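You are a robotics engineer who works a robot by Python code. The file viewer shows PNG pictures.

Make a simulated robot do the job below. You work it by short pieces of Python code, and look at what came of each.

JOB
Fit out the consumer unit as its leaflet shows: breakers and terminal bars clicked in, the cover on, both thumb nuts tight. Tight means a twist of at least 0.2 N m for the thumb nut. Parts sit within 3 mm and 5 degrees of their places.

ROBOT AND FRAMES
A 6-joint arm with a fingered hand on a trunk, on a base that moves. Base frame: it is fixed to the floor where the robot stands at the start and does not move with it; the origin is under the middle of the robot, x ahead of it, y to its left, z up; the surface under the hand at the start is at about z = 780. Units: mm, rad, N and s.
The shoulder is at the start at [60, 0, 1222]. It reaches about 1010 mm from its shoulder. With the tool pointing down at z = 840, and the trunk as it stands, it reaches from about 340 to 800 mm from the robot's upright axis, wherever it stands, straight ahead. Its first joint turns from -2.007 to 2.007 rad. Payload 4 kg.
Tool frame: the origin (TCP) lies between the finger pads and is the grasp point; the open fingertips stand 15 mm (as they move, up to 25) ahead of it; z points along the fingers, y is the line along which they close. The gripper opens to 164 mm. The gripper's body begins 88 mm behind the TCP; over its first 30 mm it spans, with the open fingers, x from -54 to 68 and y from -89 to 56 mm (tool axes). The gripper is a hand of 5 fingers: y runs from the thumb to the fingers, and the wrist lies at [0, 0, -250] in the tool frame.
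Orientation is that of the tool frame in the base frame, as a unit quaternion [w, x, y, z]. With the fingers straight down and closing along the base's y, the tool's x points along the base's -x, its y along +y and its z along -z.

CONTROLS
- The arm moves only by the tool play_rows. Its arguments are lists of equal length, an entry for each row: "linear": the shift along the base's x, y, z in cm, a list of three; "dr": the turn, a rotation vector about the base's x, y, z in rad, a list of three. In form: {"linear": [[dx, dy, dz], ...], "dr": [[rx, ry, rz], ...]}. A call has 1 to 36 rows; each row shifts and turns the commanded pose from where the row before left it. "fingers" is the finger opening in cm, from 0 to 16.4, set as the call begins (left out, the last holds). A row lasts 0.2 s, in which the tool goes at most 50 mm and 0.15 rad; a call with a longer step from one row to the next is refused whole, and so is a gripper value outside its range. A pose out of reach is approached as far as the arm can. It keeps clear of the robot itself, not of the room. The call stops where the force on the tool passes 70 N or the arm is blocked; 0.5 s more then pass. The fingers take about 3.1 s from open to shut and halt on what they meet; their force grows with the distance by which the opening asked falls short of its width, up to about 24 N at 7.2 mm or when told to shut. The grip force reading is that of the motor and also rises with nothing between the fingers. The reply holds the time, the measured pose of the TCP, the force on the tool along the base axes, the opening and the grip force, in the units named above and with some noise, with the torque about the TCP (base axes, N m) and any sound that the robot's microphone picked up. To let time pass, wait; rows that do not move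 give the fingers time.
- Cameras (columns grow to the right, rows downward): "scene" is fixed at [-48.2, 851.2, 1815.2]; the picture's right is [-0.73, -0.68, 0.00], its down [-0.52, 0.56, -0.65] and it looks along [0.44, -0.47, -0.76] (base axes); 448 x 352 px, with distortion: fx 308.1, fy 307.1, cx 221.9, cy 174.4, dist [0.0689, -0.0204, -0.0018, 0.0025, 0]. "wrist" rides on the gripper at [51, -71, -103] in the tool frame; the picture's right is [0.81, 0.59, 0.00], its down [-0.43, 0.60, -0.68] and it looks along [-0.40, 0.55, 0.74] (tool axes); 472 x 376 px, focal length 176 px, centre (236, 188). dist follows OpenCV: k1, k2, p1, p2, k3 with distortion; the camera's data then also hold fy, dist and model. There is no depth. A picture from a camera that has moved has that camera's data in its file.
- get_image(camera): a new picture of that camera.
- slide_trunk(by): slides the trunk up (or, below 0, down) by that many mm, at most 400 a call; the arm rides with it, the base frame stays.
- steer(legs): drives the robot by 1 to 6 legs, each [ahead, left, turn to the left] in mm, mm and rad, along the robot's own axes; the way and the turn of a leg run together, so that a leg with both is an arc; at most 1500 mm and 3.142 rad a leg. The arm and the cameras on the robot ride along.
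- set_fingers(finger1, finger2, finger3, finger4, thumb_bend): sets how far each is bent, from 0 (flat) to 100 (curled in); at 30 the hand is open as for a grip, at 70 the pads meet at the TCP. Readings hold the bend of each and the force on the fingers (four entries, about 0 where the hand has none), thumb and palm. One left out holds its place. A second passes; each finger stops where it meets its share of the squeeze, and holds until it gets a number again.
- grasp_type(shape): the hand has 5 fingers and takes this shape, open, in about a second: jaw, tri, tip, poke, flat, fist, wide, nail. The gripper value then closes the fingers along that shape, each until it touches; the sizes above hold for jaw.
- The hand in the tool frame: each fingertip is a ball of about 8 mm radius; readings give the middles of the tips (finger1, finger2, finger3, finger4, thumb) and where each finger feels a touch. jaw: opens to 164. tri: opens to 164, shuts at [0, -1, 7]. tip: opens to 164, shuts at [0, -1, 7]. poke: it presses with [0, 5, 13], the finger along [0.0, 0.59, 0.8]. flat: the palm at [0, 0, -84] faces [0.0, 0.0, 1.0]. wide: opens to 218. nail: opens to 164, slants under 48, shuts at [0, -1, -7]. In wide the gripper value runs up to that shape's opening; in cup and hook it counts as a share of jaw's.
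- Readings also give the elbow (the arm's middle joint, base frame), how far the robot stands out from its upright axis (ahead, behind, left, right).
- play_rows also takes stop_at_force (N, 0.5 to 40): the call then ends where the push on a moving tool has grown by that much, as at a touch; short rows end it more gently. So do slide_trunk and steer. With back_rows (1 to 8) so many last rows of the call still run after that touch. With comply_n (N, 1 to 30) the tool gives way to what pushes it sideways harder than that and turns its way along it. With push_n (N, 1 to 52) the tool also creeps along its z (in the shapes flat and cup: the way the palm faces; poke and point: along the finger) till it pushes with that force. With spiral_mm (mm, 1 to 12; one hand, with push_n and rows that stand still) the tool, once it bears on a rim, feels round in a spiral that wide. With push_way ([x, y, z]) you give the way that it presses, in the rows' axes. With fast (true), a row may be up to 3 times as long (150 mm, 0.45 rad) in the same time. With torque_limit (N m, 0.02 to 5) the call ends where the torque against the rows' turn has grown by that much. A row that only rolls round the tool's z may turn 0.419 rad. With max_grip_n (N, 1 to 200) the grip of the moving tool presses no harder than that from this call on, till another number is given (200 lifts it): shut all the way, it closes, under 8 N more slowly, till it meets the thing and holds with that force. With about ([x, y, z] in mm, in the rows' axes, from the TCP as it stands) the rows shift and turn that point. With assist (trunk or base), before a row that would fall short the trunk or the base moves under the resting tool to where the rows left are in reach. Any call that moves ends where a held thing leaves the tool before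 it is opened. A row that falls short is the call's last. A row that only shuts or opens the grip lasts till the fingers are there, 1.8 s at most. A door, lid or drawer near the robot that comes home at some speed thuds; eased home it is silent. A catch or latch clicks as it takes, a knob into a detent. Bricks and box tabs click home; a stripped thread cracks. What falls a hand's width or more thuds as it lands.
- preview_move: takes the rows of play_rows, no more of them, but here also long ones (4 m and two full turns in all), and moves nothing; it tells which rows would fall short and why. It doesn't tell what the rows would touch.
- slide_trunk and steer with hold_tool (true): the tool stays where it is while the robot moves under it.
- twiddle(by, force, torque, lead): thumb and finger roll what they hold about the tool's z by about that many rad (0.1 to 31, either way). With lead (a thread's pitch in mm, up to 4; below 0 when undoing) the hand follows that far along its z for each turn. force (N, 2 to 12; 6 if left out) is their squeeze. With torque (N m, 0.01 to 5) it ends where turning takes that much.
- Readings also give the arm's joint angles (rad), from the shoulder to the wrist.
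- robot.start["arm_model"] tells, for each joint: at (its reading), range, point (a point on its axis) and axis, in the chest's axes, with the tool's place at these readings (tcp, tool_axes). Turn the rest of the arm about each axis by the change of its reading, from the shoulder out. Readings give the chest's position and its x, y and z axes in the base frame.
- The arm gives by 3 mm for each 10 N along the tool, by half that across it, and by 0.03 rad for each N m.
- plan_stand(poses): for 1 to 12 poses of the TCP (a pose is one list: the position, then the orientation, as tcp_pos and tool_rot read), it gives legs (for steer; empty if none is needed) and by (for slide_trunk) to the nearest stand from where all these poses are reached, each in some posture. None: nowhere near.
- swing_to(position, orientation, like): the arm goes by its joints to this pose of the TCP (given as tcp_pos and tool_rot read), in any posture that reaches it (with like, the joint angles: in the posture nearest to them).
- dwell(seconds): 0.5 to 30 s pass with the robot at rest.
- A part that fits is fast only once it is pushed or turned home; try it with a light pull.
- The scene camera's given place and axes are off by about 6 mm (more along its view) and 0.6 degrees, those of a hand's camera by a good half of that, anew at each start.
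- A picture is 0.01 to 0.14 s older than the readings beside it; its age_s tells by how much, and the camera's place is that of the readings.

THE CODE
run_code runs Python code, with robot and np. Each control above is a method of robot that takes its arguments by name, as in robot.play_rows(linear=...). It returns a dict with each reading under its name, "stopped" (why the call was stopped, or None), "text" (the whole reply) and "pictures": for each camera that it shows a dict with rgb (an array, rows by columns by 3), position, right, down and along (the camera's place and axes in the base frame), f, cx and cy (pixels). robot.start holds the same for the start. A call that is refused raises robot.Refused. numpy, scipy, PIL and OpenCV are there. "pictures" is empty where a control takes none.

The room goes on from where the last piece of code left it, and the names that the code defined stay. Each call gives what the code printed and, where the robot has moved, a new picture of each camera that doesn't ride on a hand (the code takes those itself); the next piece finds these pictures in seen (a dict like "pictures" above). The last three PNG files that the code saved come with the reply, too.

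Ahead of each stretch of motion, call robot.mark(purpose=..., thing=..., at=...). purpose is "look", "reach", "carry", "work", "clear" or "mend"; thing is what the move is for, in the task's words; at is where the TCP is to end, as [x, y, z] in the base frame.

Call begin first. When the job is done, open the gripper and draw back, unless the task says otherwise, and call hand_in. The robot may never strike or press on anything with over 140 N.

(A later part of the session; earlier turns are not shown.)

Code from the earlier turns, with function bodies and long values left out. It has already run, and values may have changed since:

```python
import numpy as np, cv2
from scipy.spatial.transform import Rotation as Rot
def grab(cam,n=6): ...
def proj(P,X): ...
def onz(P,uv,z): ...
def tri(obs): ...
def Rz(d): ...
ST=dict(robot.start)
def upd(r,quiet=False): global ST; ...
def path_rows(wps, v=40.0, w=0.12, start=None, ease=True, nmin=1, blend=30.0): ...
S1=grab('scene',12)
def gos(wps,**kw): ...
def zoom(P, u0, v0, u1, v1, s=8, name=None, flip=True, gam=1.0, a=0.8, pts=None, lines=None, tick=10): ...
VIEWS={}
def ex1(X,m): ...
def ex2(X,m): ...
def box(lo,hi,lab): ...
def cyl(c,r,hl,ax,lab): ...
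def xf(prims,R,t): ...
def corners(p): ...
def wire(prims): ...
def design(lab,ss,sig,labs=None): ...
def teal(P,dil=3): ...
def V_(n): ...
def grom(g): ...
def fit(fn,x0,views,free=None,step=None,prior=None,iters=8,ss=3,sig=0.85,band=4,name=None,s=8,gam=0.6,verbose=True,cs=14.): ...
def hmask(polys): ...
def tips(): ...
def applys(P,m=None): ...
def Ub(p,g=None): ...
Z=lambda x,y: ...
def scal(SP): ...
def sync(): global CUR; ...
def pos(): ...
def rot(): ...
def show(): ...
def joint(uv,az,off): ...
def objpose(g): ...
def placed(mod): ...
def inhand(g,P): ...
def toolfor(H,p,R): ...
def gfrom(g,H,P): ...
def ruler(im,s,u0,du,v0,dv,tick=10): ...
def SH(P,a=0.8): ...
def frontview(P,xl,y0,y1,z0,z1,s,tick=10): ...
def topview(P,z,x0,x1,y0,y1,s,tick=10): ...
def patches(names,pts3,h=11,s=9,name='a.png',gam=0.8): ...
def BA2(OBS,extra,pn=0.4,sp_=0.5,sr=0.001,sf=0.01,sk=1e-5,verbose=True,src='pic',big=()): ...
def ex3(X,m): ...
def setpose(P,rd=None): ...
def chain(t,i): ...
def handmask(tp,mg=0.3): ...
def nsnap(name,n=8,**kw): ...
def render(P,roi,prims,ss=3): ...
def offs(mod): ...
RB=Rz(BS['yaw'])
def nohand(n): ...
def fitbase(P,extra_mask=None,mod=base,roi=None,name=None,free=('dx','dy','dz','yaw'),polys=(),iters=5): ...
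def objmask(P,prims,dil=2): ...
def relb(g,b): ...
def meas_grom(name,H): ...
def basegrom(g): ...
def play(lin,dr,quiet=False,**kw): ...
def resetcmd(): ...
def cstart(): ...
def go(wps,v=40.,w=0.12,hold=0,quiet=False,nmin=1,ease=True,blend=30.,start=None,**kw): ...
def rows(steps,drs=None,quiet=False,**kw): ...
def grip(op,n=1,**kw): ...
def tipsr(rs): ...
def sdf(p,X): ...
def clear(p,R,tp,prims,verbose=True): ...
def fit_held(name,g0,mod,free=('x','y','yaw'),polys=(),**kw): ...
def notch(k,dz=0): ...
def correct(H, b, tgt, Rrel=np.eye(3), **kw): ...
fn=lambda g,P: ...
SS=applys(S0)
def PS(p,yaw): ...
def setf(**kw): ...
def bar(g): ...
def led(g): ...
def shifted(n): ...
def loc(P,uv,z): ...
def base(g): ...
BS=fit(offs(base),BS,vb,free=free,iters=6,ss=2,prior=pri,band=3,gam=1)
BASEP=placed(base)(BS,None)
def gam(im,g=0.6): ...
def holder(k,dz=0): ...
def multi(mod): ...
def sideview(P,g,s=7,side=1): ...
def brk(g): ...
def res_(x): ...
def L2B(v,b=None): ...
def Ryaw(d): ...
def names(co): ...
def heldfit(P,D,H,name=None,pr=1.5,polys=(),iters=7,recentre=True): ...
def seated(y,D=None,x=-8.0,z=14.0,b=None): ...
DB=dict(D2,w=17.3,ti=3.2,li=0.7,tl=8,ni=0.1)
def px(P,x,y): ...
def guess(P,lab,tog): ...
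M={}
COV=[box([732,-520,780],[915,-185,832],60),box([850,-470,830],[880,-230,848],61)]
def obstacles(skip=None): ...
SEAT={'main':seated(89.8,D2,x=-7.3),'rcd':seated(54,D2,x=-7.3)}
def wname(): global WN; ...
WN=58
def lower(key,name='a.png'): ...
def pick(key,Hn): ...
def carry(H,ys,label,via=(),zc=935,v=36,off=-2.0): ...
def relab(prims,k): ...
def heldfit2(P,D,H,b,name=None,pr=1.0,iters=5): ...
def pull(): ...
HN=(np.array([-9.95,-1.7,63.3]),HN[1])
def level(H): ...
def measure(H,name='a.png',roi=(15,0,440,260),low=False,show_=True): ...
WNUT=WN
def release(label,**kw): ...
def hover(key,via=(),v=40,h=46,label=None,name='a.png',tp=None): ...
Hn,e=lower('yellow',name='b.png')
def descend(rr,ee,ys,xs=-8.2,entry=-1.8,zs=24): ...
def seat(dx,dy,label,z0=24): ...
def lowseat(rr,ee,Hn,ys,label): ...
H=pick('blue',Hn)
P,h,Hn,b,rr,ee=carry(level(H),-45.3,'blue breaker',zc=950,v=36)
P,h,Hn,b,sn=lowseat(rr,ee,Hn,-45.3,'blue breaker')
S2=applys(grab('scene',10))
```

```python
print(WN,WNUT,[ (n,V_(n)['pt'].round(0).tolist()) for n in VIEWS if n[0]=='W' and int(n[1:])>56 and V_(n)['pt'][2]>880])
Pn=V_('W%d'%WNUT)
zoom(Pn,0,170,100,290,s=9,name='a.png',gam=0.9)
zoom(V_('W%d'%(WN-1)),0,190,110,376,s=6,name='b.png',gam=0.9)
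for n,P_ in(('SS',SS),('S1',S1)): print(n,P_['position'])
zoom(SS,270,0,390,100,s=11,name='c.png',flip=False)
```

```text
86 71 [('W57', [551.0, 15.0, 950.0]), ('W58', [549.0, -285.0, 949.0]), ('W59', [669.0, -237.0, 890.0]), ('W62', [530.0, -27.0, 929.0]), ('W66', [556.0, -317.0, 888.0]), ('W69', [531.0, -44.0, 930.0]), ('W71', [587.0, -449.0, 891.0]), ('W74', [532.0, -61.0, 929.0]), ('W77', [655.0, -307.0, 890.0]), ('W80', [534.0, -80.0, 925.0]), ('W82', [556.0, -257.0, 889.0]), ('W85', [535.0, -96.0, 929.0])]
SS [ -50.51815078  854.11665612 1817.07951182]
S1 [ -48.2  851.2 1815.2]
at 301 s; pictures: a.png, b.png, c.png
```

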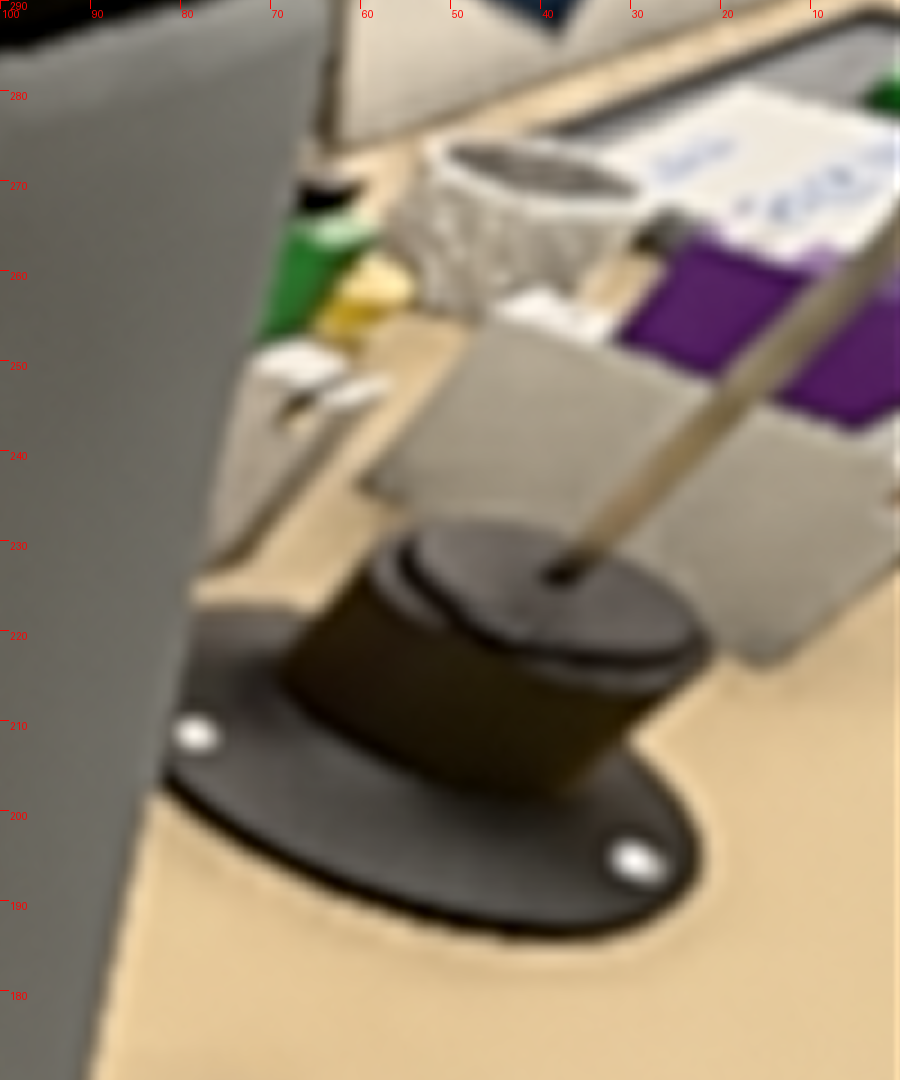

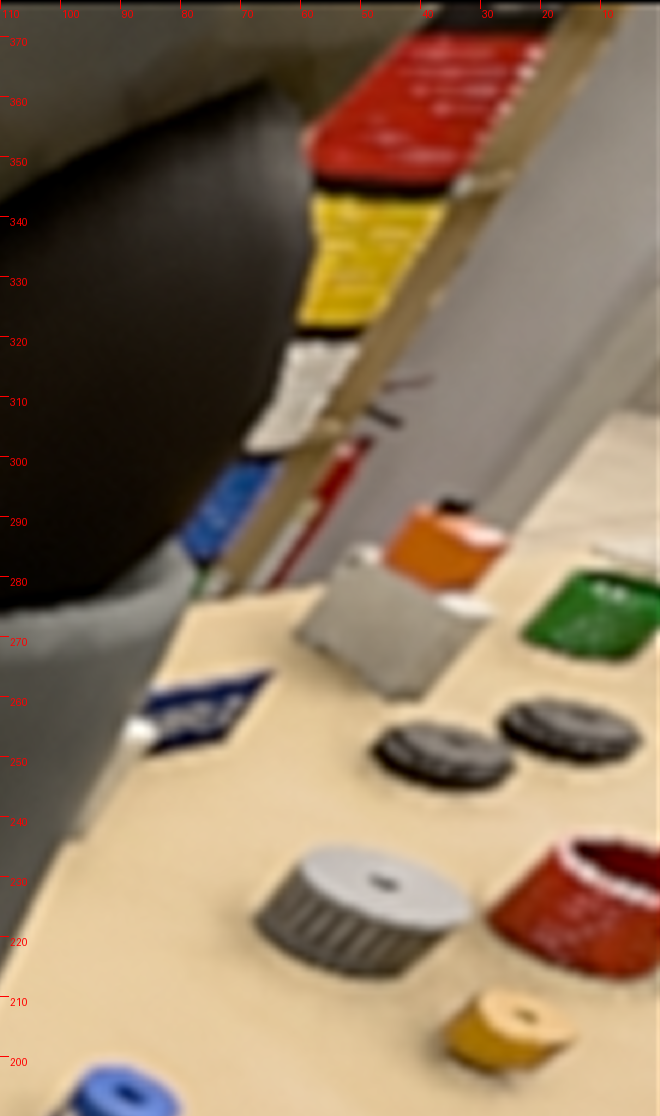

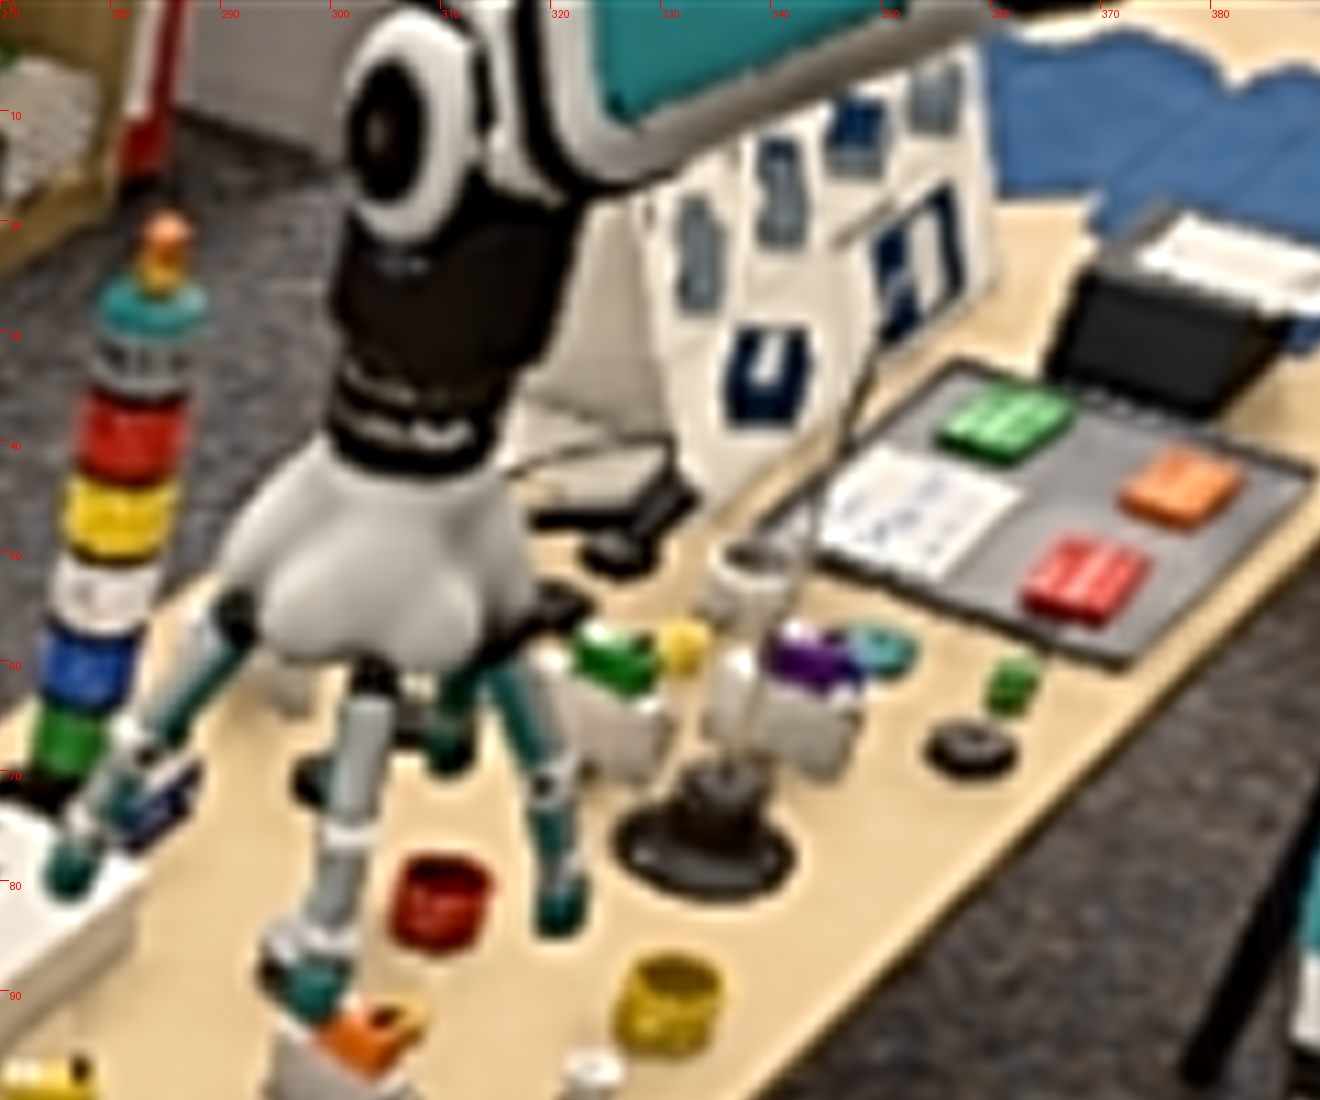

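```python
Pn=V_('W71');P85=V_('W85');P58=V_('W58')
print('rod foot',tri([(Pn,(38,226)),(SS,(336.2,71))]))
rod=onz(Pn,(38,226),815)
for z in (810,815,820): print(z,onz(Pn,(38,226),z),onz(SS,(336.2,71),z))
print('rod base edge',onz(Pn,(22,195),783),onz(Pn,(40,186),783),onz(Pn,(82,204),783))
print('purple bottom',onz(Pn,(60,236),780.4),onz(Pn,(15,216),780.4))
print('green bottom',onz(P58,(50,227),780.4),onz(P58,(18,207.5),780.4),onz(Pn,(74,226.5),780.4))
print('orange3 bottom',onz(P85,(61,270),780.4),onz(P85,(45,259.5),780.4))
print('sample',onz(S2,(277,72),785),onz(SS,(276,72),785))
for z in (1000,1050,1100,1150): print(z,proj(SS,np.array([rod[0],rod[1],z])).round(1))
print(ST['text'][-420:])
```

```text
rod foot (array([ 584.822086  , -802.35480588,  819.63347187]), [array([-0.1, -1.7]), array([-0.1, -0.5])])
810 [ 591.99337865 -829.97851216  810.        ] [ 587.80606389 -814.53970829  810.        ]
815 [ 589.70925595 -818.30106203  815.        ] [ 584.63687909 -806.2550776   815.        ]
820 [ 587.42513326 -806.62361191  820.        ] [ 581.4676943  -797.97044692  820.        ]
rod base edge [ 543.27800388 -819.52884211  783.        ] [ 544.65953545 -770.70772392  783.        ] [ 600.40537252 -752.09953361  783.        ]
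purple bottom [ 646.91993027 -897.60638004  780.4       ] [ 568.41292316 -902.11391135  780.4       ]
green bottom [ 718.74860973 -827.70576735  780.4       ] [ 639.82376953 -826.91632116  780.4       ] [ 638.00016264 -835.99347124  780.4       ]
orange3 bottom [ 891.93544303 -775.47223006  780.4       ] [ 819.90861751 -756.30512123  780.4       ]
sample [ 854.72695708 -604.95755498  785.        ] [ 859.07205773 -600.813994    785.        ]
1000 [347.3  38.3]
1050 [350.6  28.8]
1100 [354.1  18.7]
1150 [357.7   8.2]
 [3.665, -2.269]
trunk travel left (down, up): [-750.0, 240.0]
robot x, y, heading: [59.3, 32.0, 0.001]
stands out: [550.0, 323.0, 310.0, 308.0]
chest position: [62.3, 32.0, 1222.1]
chest axes: [[1.0, 0.0002, -0.0018], [-0.0002, 1.0, 0.0], [0.0018, 0.0, 1.0]]
heard: snap
stopped in row 7: the force on the tool changed by as much as was asked; the commanded pose now lies on the row's line, as far along as the tool got
at 301 s; pictures: none, as the robot has not moved
```

```python
zoom(S2,255,130,335,240,s=9,name='a.png',flip=False,gam=0.55,pts=[[471,-497,0]])
zoom(S2,235,70,315,170,s=10,name='b.png',flip=False,gam=0.8,pts=[V_('W86')['position']])
print(S2['rgb'].shape)
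for uv in [(212,186),(300,135),(330,108),(150,260)]: print(uv,onz(S2,uv,780.4).round(0))
```

```text
(352, 448, 3)
(212, 186) [526. 286. 780.]
(300, 135) [ 438. -241.  780.]
(330, 108) [ 445. -527.  780.]
(150, 260) [450. 675. 780.]
at 301 s; pictures: a.png, b.png
```

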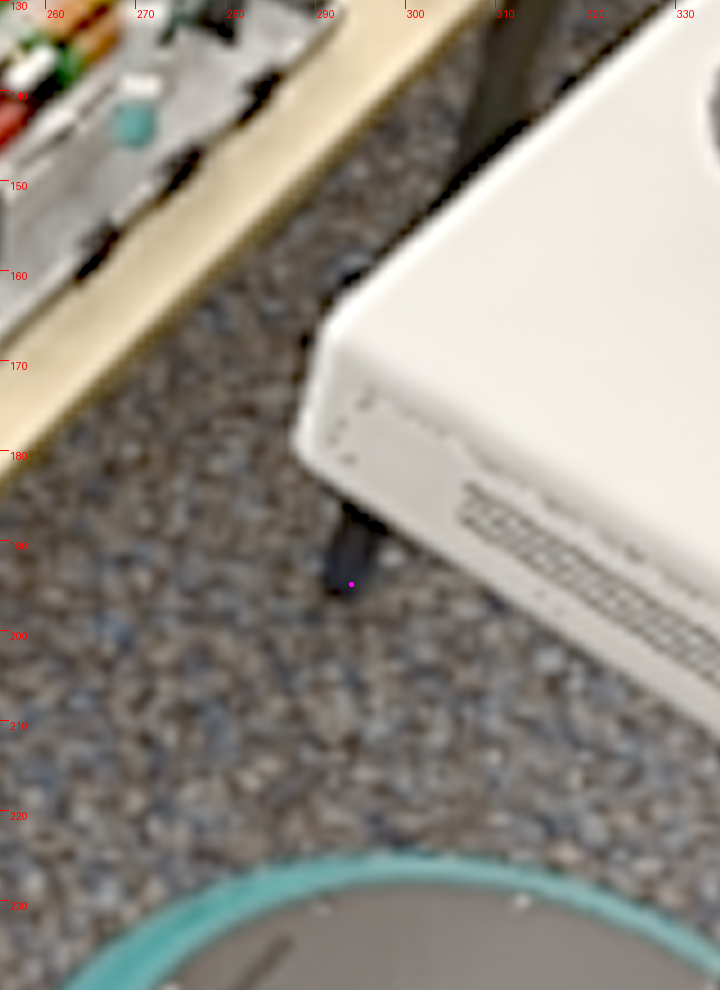

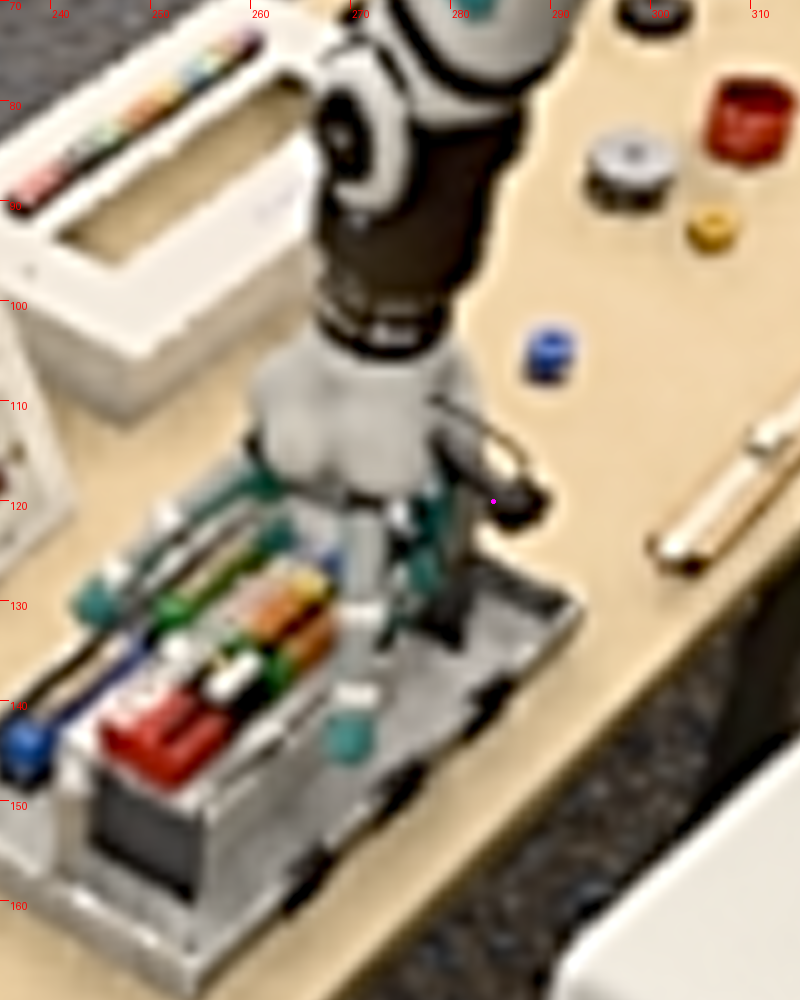

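```python
assert pull()
pc,Rc_=release('blue breaker');SEAT['blue']=seated(-45.6,DB,x=-7.2)
robot.mark(purpose='reach',thing='second green breaker',at=[680,-848,890])
gos([(pc+[0,0,60],Rc_),(np.array([660,-75,935.]),Ryaw(-104))],v=38,hold=0,blend=25)
setf(finger2=54,finger3=0,finger4=0)
r=upd(robot.steer(legs=[[50,-632,0]]));resetcmd();print(ST['robot x, y, heading']);tips()
P=nsnap(wname())
```

```text
t 302.2 pos [532.4 -92.8 862.3] rd [532.8, -92.4, 862.0] yaw -67.5 z [-0.002  0.003 -1.   ] F [3.0, -2.1, -6.7] M [0.05, 0.06, 0.03] open 99.1 grip 5.6  
   > mean force: [2.83, -2.0, -6.68]
   > touch: [-, -, [-20.0, 24.8, 7.1], -, [-2.1, -15.5, 8.6]]
pull -6.68
t 303.3 pos [531.9 -91.5 864. ] rd [532.4, -91.1, 863.6] yaw -67.6 z [-0.     0.001 -1.   ] F [0.1, -0.4, -0.1] M [-0.02, 0.0, -0.03] open 97.6 grip 0.1  
   > mean force: [0.84, -0.41, -1.76]
tips [[111.1, -35.5, -11.2], [69.3, 95.7, -11.9], [-23.9, 33.5, 6.7], [-72.3, -23.4, 6.7], [0.2, -35.4, 6.9]] bend [2.0, 0.0, 54.0, 37.0, 57.0] ff [0.0, 0.0, 0.0, 0.1, 0.0, 0.0]
t 305.6 pos [658.3 -74.1 933.6] rd [658.7, -73.5, 933.5] yaw -104.3 z [-0.002  0.    -1.   ] F [-0.4, -1.4, -0.2] M [-0.04, -0.02, 0.01] open 97.6 grip 0.1  
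t 306.8 pos [658.2 -74.3 933.7] rd [658.7, -73.3, 933.5] yaw -104.2 z [-0.001 -0.002 -1.   ] F [0.4, -0.2, 0.6] M [0.02, 0.02, 0.0] open 97.6 grip 0.1  
   > mean force: [-0.01, 0.29, 0.05]
tips [[111.1, -35.5, -11.2], [55.2, 76.1, 5.2], [-40.8, 56.8, 9.2], [-97.6, -31.6, -2.4], [0.0, -37.2, 6.6]] bend [2.0, 27.0, 40.0, 21.0, 56.0] ff [0.0, 0.0, 0.0, 0.1, 0.0, 0.0]
t 310.4 pos [ 706.8 -713.7  933.1] rd [705.9, -713.5, 932.3] yaw -104.3 z [ 0.001 -0.002 -1.   ] F [0.0, 0.9, -0.9] M [0.0, 0.02, 0.04] open 97.6 grip 0.0  
[111.2, -607.1, -0.007]
tips [[111.1, -35.5, -11.2], [23.6, 32.6, 7.2], [-69.5, 95.4, -10.6], [-111.9, -36.9, -10.7], [0.0, -37.2, 6.6]] bend [2.0, 54.0, 0.0, 0.0, 56.0] ff [0.0, 0.0, 0.0, 0.1, 0.0, 0.1]
at 310 s; pictures: scene, w.png
```

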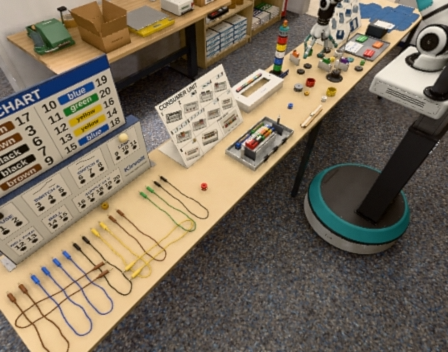

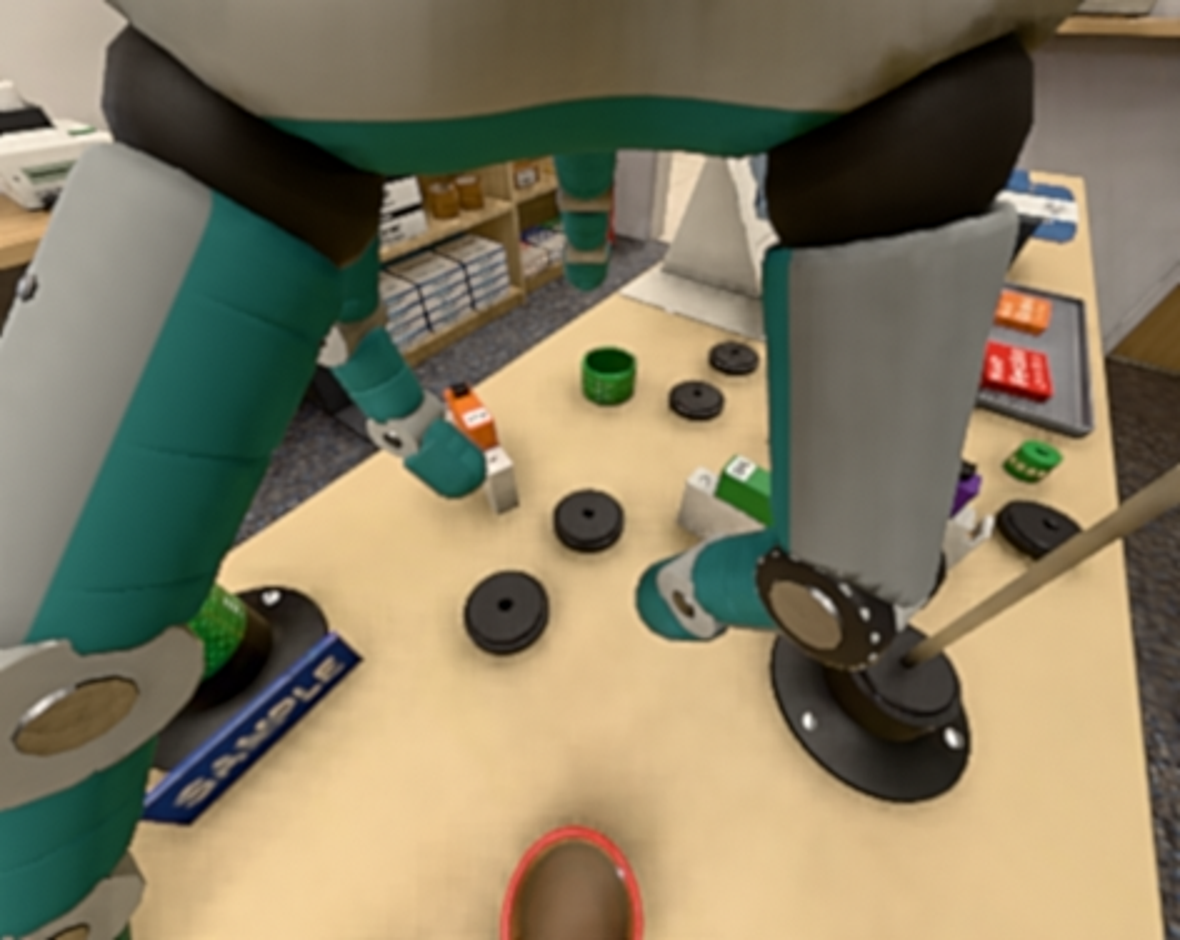

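```python
print(WN);P=V_('W87')
print('rod',tri([(P,px(P,908,661)),(V_('W71'),(38,226))]))
f=lambda x,y,z: onz(P,px(P,x,y),z)
rod=tri([(P,px(P,908,661)),(V_('W71'),(38,226))])[0]
for z in (850,900,950): print(z,proj(P,np.array([rod[0],rod[1],z])).round(1))
print(px(P,1170,485),px(P,1050,565))
M['green2']=dict(DB,x=679,y=-838,z=780.4,yaw=0,rx=0,ry=0)
M['green2']=fit(placed(brk),M['green2'],[(P,None),(V_('W58'),None)],free=['x','y','yaw'],iters=9,name='a.png')
M['purple']=dict(DB,x=607,y=-909,z=780.4,yaw=3,rx=0,ry=0)
M['orange3']=guess(P,(477,417),(460,388));print(M['orange3']['x'],M['orange3']['y'],M['orange3']['yaw'])
M['orange3']=fit(placed(brk),M['orange3'],[(P,None),(V_('W85'),None)],free=['x','y','yaw'],iters=9,name='b.png')
zoom(P,50,110,220,230,s=7,name='c.png',gam=0.8,lines=sum([wire(placed(brk)(M[k],P)) for k in M],[]))
```

```text
87
rod (array([ 585.71813131, -798.29934339,  823.62675533]), [array([0.1, 0. ]), array([-0.1,  0. ])])
850 [ 95.  120.4]
900 [ 59.3 144.3]
950 [ -0.9 184.5]
(3.7, 181.7) (51.7, 149.7)
x=679.95(0.09) y=-836.63(0.11) yaw=0.22(0.34) rms 6.9
859.1609672078395 -774.2631166208407 162.45210599095756
x=857.36(0.11) y=-773.77(0.17) yaw=161.09(0.38) rms 7.8
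at 310 s; pictures: a.png, b.png, c.png
```

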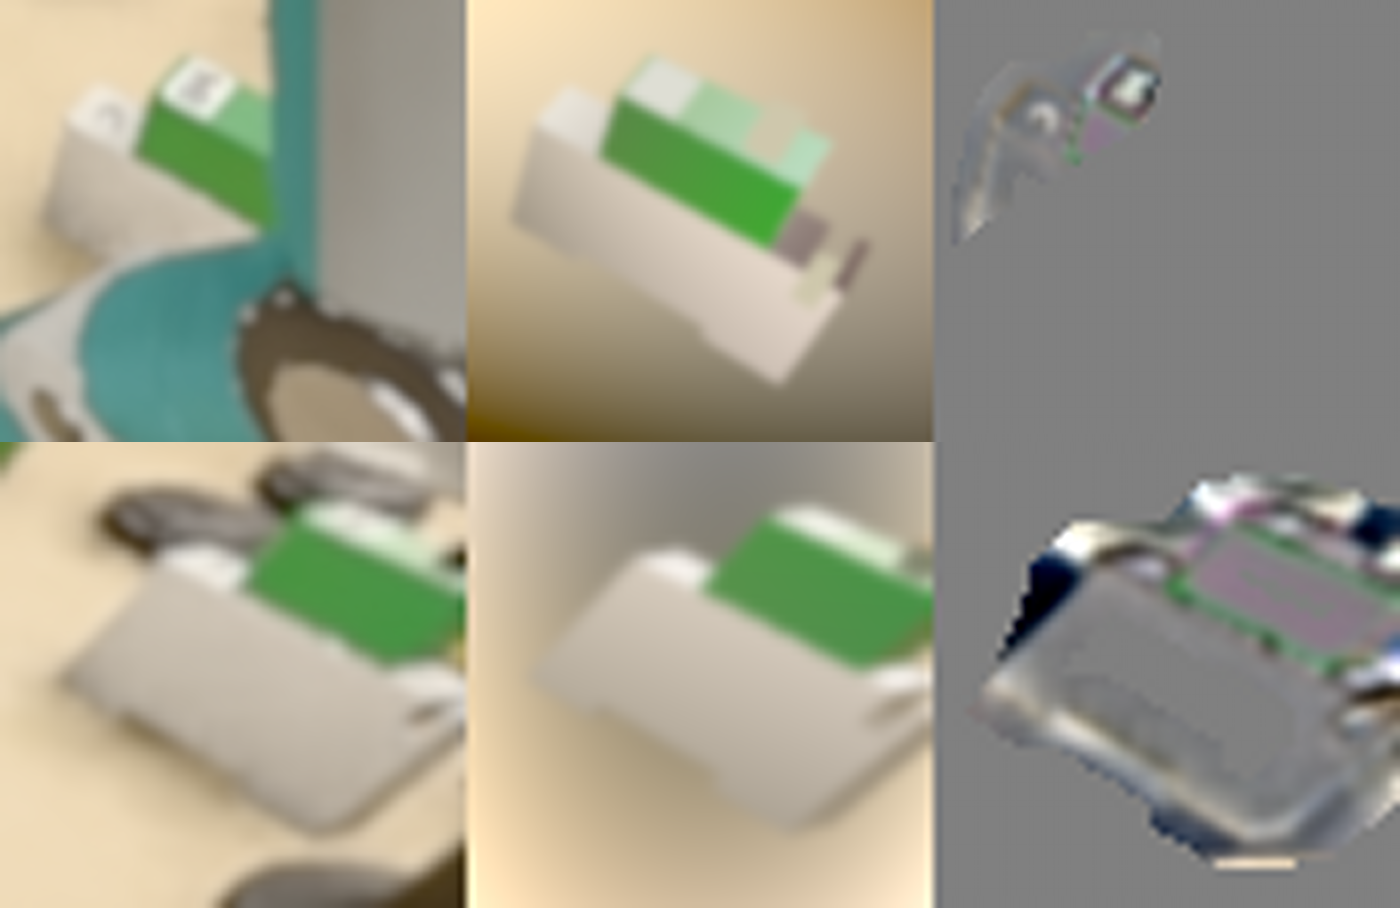

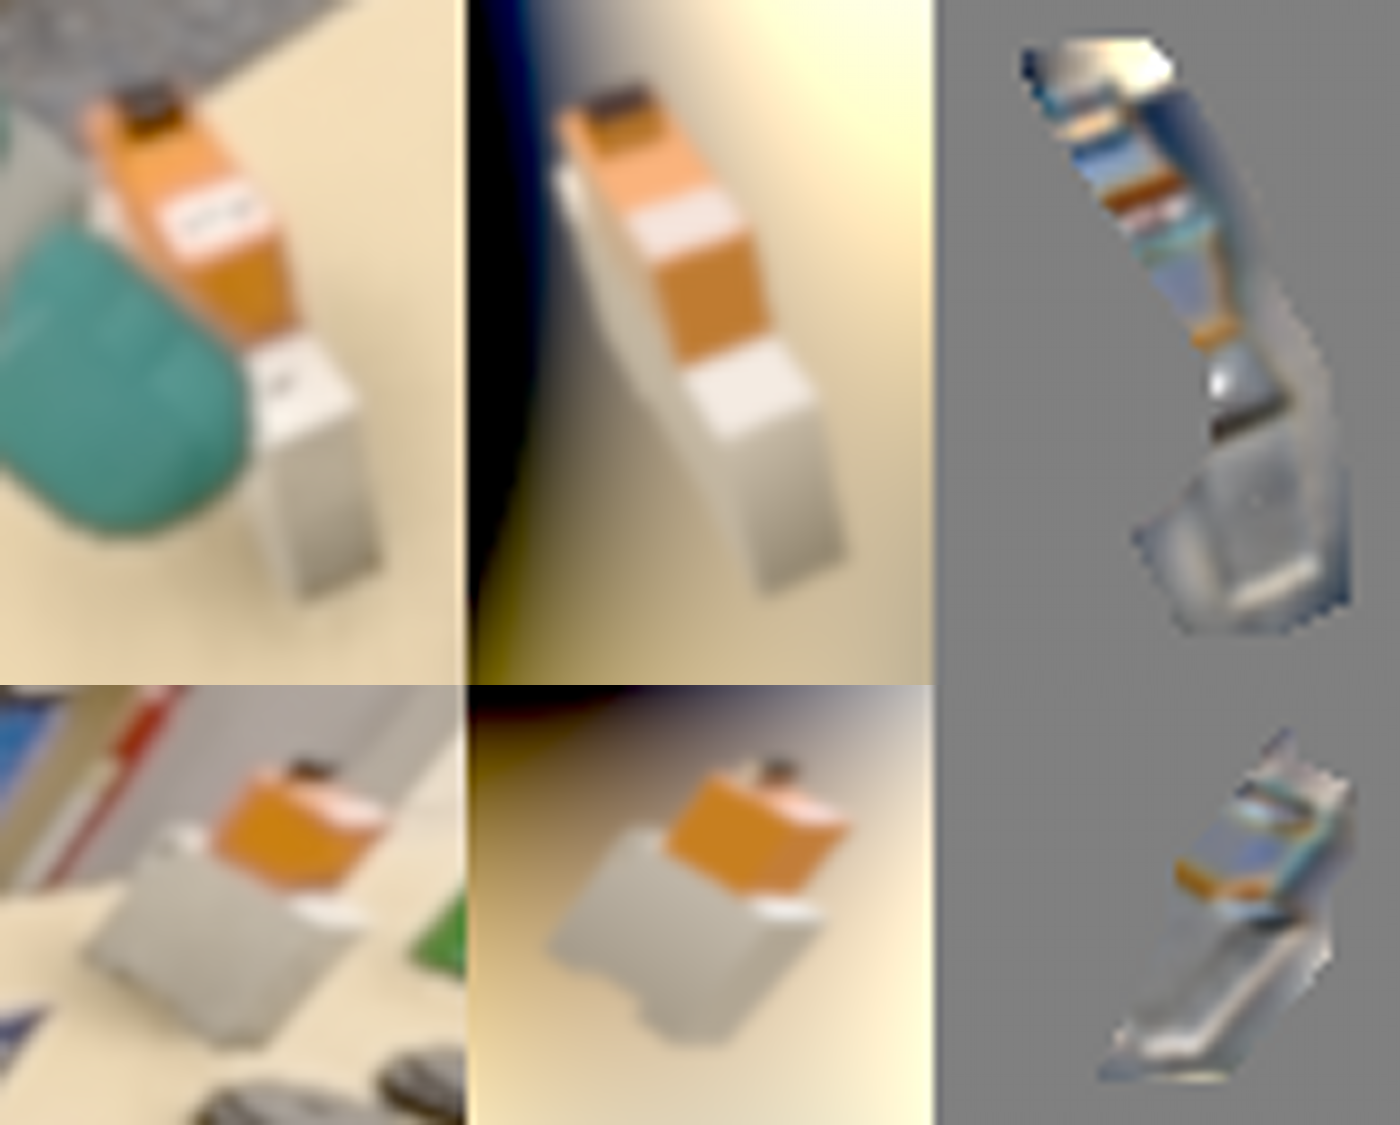

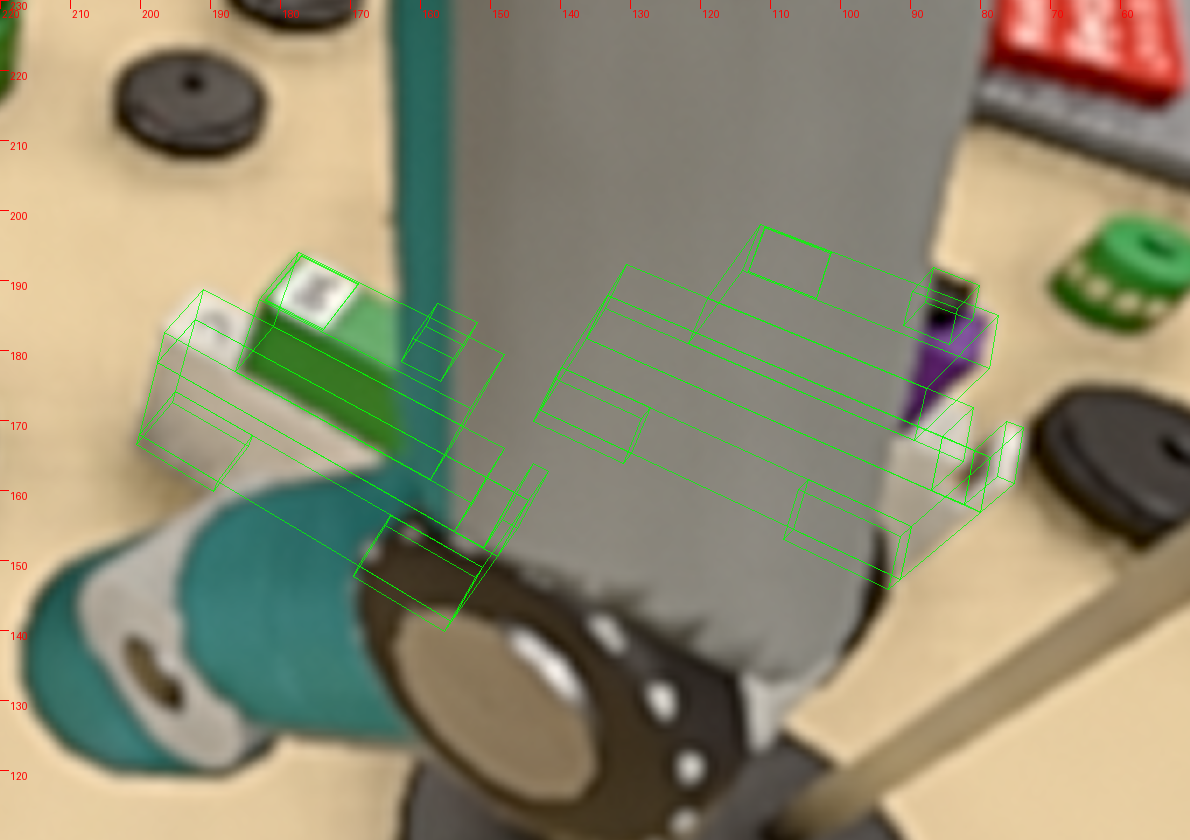

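```python
ROD=[cyl([rod[0],rod[1],910],3.5,135,2,70),cyl([rod[0],rod[1],802],27,22,2,71),cyl([857,-603,945],32,170,2,72)]
def obstacles(skip=None):
    o=list(BASEP)+COV+ROD
    for k in M:
        if k!=skip: o+=placed(brk)(M[k],None)
    for k in SEAT: o+=placed(brk)(SEAT[k],None)
    return o
def clear2(p,R,prims,verbose=True):
    cd=np.array([51,-71,0.]);cd/=np.linalg.norm(cd)
    parts={'cam':([cd*r+[0,0,z] for r,z in((98,-108),(75,-115))],[22,14]),'palm':([[0,0,-110]],[66]),'wrist':([[0,0,z] for z in(-160,-200,-250)],[45,50,62])}
    out={}
    for k,(X,rr_) in parts.items():
        X=np.array(X,float)@R.T+p;D=np.array([sdf(q,X)-rr_ for q in prims]);out[k]=(round(D.min(),1),prims[np.unravel_index(D.argmin(),D.shape)[0]]['lab'])
    if verbose: print(out)
    return min(v[0] for v in out.values())
def pathclear(wps,tp,prims,start=None,blend=25,extra=None):
    p,R=start or cstart();lin,dr=path_rows(wps,v=8,w=0.05,start=(p,R),blend=blend);best=(1e9,);best2=(1e9,)
    for l,d in zip(lin,dr):
        p=p+np.array(l)*10;R=Rot.from_rotvec(d).as_matrix()@R
        c=clear(p,R,tp,prims,False);c2=clear2(p,R,prims,False)
        if c<best[0]: best=(c,p,R)
        if c2<best2[0]: best2=(c2,p,R)
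    print('worst fingers at',best[1].round(0),end=' ');clear(best[1],best[2],tp,prims);print('worst body at',best2[1].round(0),end=' ');clear2(best2[1],best2[2],prims)
    return min(best[0],best2[0])
def rolled(H,phi):
    # tool rolled by phi about the pinch axis (breaker x through z=56)
    Rtb=H[1].T;ptb=-Rtb@H[0];Q=Rot.from_euler('x',phi,degrees=True).as_matrix();c_=np.array([0,0,56.])
    Rtb=Q@Rtb;ptb=c_+Q@(ptb-c_);return (-Rtb.T@ptb,Rtb.T)
HN0=HN
HM0=(np.array([9.6,-1.6,63.8]),np.array([[0.309017,0.951057,0],[0.951057,-0.309017,0],[0,0,-1.]]))
tp=np.array(ST['fingertips']);tpc=tipsr([118,34.5,118,118,24.5])
for phi in(0,6,8,10):
    HM=rolled(HM0,phi);pt,Rt=toolfor(HM,*objpose(M['green2']));print(phi,pt.round(1));clear(pt,Rt,tp,obstacles('green2'));clear2(pt,Rt,obstacles('green2'))
    pt,Rt=toolfor(HM,Ub([-7.4-4,-63.6,14]),RB);clear(pt,Rt,tpc,obstacles())
```

```text
0 [ 678.5 -846.3  844.2]
f1 78.1(lab70 link2) | f2 88.6(lab1 link0) | f3 97.3(lab1 link1) | f4 16.8(lab2 link0) | th 29.4(lab70 link1)
{'cam': (np.float64(20.7), 70), 'palm': (np.float64(35.0), 70), 'wrist': (np.float64(50.3), 70)}
f1 -6.3(lab3 link0) | f2 1.9(lab2 link0) | f3 39.1(lab14 link1) | f4 53.1(lab4 link0) | th 5.4(lab2 link0)
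6 [ 678.5 -847.   843.2]
f1 78.4(lab70 link2) | f2 88.6(lab1 link0) | f3 92.8(lab1 link1) | f4 13.5(lab2 link0) | th 33.4(lab70 link1)
{'cam': (np.float64(13.6), 70), 'palm': (np.float64(41.2), 70), 'wrist': (np.float64(62.6), 70)}
f1 4.2(lab3 link0) | f2 2.0(lab2 link0) | f3 34.9(lab14 link1) | f4 42.4(lab4 link0) | th 5.6(lab2 link0)
8 [ 678.5 -847.2  842.8]
f1 78.5(lab70 link2) | f2 88.6(lab1 link0) | f3 91.3(lab1 link1) | f4 12.6(lab2 link0) | th 34.8(lab70 link1)
{'cam': (np.float64(11.8), 70), 'palm': (np.float64(43.4), 70), 'wrist': (np.float64(67.1), 70)}
f1 7.9(lab3 link0) | f2 2.0(lab2 link0) | f3 33.6(lab14 link1) | f4 38.8(lab4 link0) | th 5.6(lab2 link0)
10 [ 678.5 -847.5  842.4]
f1 78.6(lab70 link2) | f2 88.6(lab1 link0) | f3 89.9(lab1 link1) | f4 11.8(lab2 link0) | th 35.5(lab71 link0)
{'cam': (np.float64(10.4), 70), 'palm': (np.float64(45.8), 70), 'wrist': (np.float64(71.7), 70)}
f1 11.5(lab3 link0) | f2 2.1(lab2 link0) | f3 32.3(lab14 link1) | f4 35.2(lab4 link0) | th 5.6(lab2 link0)
at 310 s; pictures: none, as the robot has not moved
```

```python
HM0=(np.array([9.6,-1.6,66.0]),HM0[1]);HM=rolled(HM0,5);HN=HM
pt,Rt=toolfor(HM,Ub([-7.4-4,-63.6,14]),RB);clear(pt,Rt,tpc,obstacles())
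pt,Rt=toolfor(HM,*objpose(M['green2']))
via=[(np.array([700,-838,918.]),Rt)]
c=pathclear(via+[(pt+[0,0,64],Rt),(pt+[0,0,46],Rt),(pt,Rt)],tp,obstacles('green2'));assert c>9
P=hover('green2',via=via,v=25,label='second green breaker')
```

```text
f1 4.5(lab3 link0) | f2 2.1(lab2 link0) | f3 36.8(lab14 link1) | f4 46.4(lab4 link0) | th 5.7(lab2 link0)
worst fingers at [ 679. -847.  846.] f1 78.4(lab70 link2) | f2 88.9(lab1 link0) | f3 94.7(lab1 link1) | f4 15.2(lab2 link0) | th 32.8(lab70 link1)
worst body at [ 679. -847.  901.] {'cam': (np.float64(14.5), 70), 'palm': (np.float64(40.2), 70), 'wrist': (np.float64(64.7), 70)}
grasp [ 678.5 -847.1  845.5]
f1 78.4(lab70 link2) | f2 88.9(lab1 link0) | f3 94.7(lab1 link1) | f4 15.2(lab2 link0) | th 32.8(lab70 link1)
t 312.6 pos [ 678.6 -848.1  890.9] rd [678.5, -847.7, 890.6] yaw -107.6 z [-0.003  0.089 -0.996] F [-0.7, -0.1, -0.6] M [0.01, -0.02, 0.03] open 97.6 grip 0.0  
x=680.47(0.05) y=-834.61(0.04) yaw=-1.92(0.12) rms 6.8
at 313 s; pictures: scene, a.png, w.png
```

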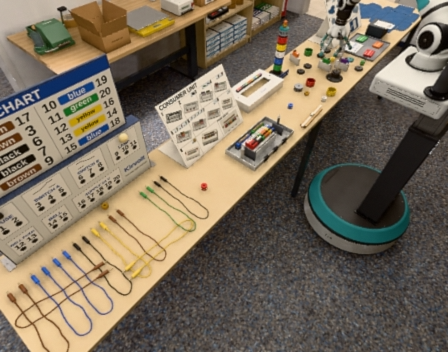

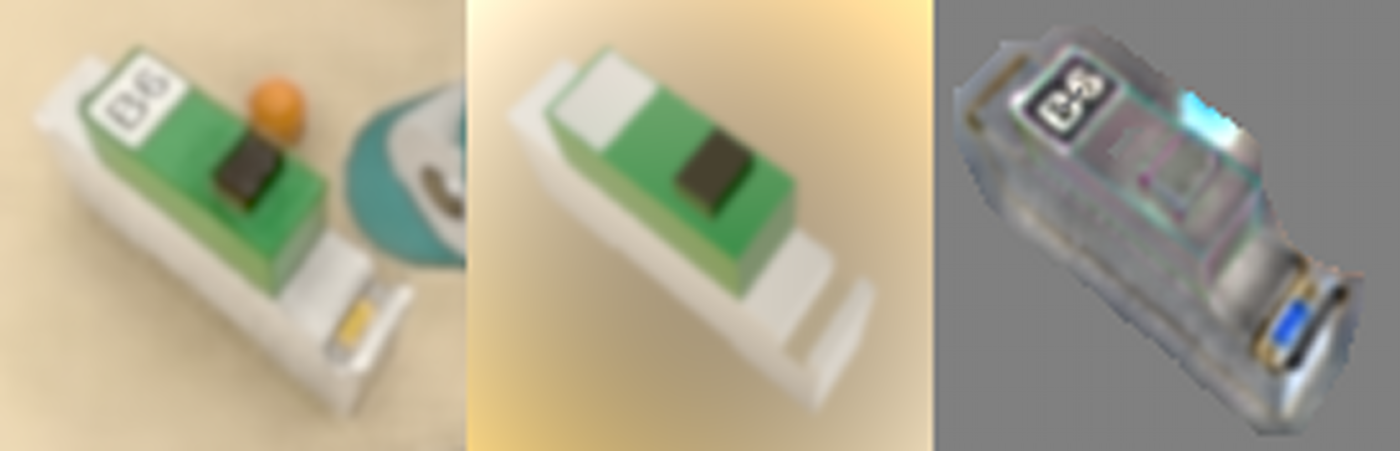

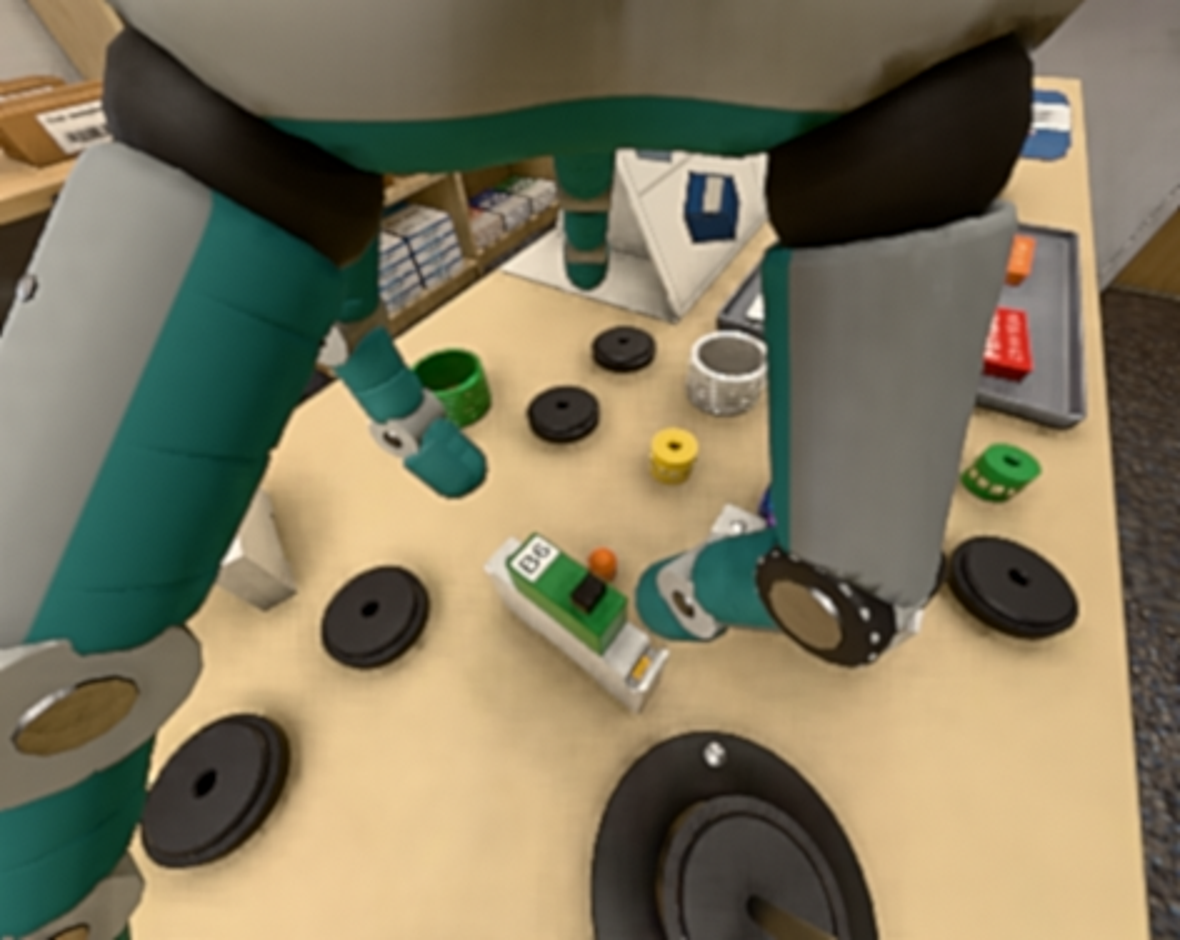

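```python
FI=1
def heldfit(P,D,H,name=None,pr=1.5,polys=(),iters=7,recentre=True):
    if recentre:
        m_=H[1].T@((P['tips'][FI]+P['tips'][4])/2-H[0]);H=(H[0]+H[1]@np.array([m_[0],0,0]),H[1])
    h=gfrom(D,H,P)
    h=fit(placed(brk),h,[(P,None,polys)],free=['x','y','z','yaw','rx','ry'],prior={'rx':pr,'ry':pr,'z':0.15},iters=iters,name=name)
    Hn=inhand(h,P);print('inhand',Hn[0].round(2),'tips in brk',[(Hn[1].T@(np.array(t)-Hn[0])).round(1) for t in (P['tips'][FI],P['tips'][4])])
    return h,Hn
def heldfit2(P,D,H,b,name=None,pr=1.0,iters=5,extra=()):
    m_=H[1].T@((P['tips'][FI]+P['tips'][4])/2-H[0]);H=(H[0]+H[1]@np.array([np.clip(m_[0]-0.6,-3,3),0,0]),H[1])
    h=gfrom(D,H,P);off=objpose(b)[0]-objpose(BS)[0];N=[]
    for j,k in enumerate(list(SEAT)[-(1 if FI==2 else 3):]):
        nb=dict(SEAT[k]);nb.update(x=nb['x']+off[0],y=nb['y']+off[1],z=nb['z']+off[2]);N+=relab(placed(brk)(nb,P),10+6*j)
    N+=list(extra)
    q=proj(P,np.vstack([corners(p) for p in placed(brk)(h,P)]));roi=(q[:,0].min()-6,q[:,1].min()-6,q[:,0].max()+14,q[:,1].max()+7)
    f=lambda g,P: placed(brk)(g,P)+xf(N,np.eye(3),np.array([g['nx'],g['ny'],0]))
    if FI==2: P=dict(P,hand=(handmask([np.array(t) for t in P['tips']])&(np.arange(376)[:,None]<190)))
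    h=fit(f,dict(h,nx=0,ny=0),[(P,roi)],free=['x','y','z','yaw','rx','ry','nx','ny'],prior={'rx':pr,'ry':0.3,'z':0.15,'yaw':0.4,'nx':0.3,'ny':0.3},iters=iters,name=name)
    return h,inhand(h,P)
def pick(key,Hn,name=None):
    setf(**{'finger%d'%(FI+1):85,'thumb_bend':85})
    P=nsnap(wname(),show_=False)
    assert min(ST['finger forces'][FI],ST['finger forces'][4])>4
    h,H=heldfit(P,DB,Hn,name,pr=0.5);M.pop(key);return H
def level(H):
    yw=Rot.from_matrix(HN[1].T@H[1]).as_rotvec()[2];R=HN[1]@Rz(np.degrees(yw))
    piv=H[0]+H[1]@np.array([0,0,45.]);return (piv-R@np.array([0,0,45.]),R)
pt,Rt=toolfor(HM,*objpose(M['green2']));clear(pt,Rt,tp,obstacles('green2'));clear2(pt,Rt,obstacles('green2'))
Hn,e=lower('green2',name='b.png');assert abs(e[1])<1.6 and abs(e[0])<3
H=pick('green2',Hn,'a.png')
```

```text
f1 80.1(lab70 link2) | f2 89.7(lab1 link0) | f3 92.2(lab1 link1) | f4 11.0(lab2 link0) | th 30.4(lab70 link1)
{'cam': (np.float64(19.1), 70), 'palm': (np.float64(38.9), 70), 'wrist': (np.float64(59.0), 70)}
t 314.2 pos [ 678.8 -845.8  846.3] rd [678.9, -845.1, 845.9] yaw -110.0 z [ 0.004  0.081 -0.997] F [0.1, 0.4, 1.1] M [0.02, -0.02, 0.02] open 97.6 grip 0.2  
x=680.54(0.04) y=-835.89(0.03) yaw=-2.36(0.09) rms 5.6
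tool error in breaker frame [0.08 0.51 0.75] yaw err [ 0.3  0.1 -0.3]
t 315.4 pos [ 678.2 -845.6  846.9] rd [678.6, -845.2, 846.8] yaw -109.9 z [ 0.002  0.082 -0.997] F [-1.5, -0.2, 1.6] M [0.02, 0.08, 0.01] open 98.6 grip 5.1  
   > mean force: [-0.22, 0.06, 0.58]
   > touch: [-, [16.2, 22.2, 5.8], -, -, [2.1, -20.1, 9.8]]
tips [[111.1, -35.5, -11.2], [18.8, 27.8, 6.2], [-69.5, 95.4, -10.6], [-111.9, -36.9, -10.7], [-0.3, -25.4, 10.3]] bend [2.0, 58.0, 0.0, 0.0, 64.0] ff [0.1, 5.3, 0.0, 0.0, 5.9, 0.1]
x=682.95(0.11) y=-837.12(0.08) z=780.92(0.10) yaw=-1.96(0.10) rx=-0.36(0.10) ry=-0.09(0.14) rms 5.2
inhand [ 4.42  3.27 66.51] tips in brk [array([27.9,  0.7, 60.6]), array([-28.6,  -0.6,  56.4])]
at 315 s; pictures: scene, b.png, a.png
```

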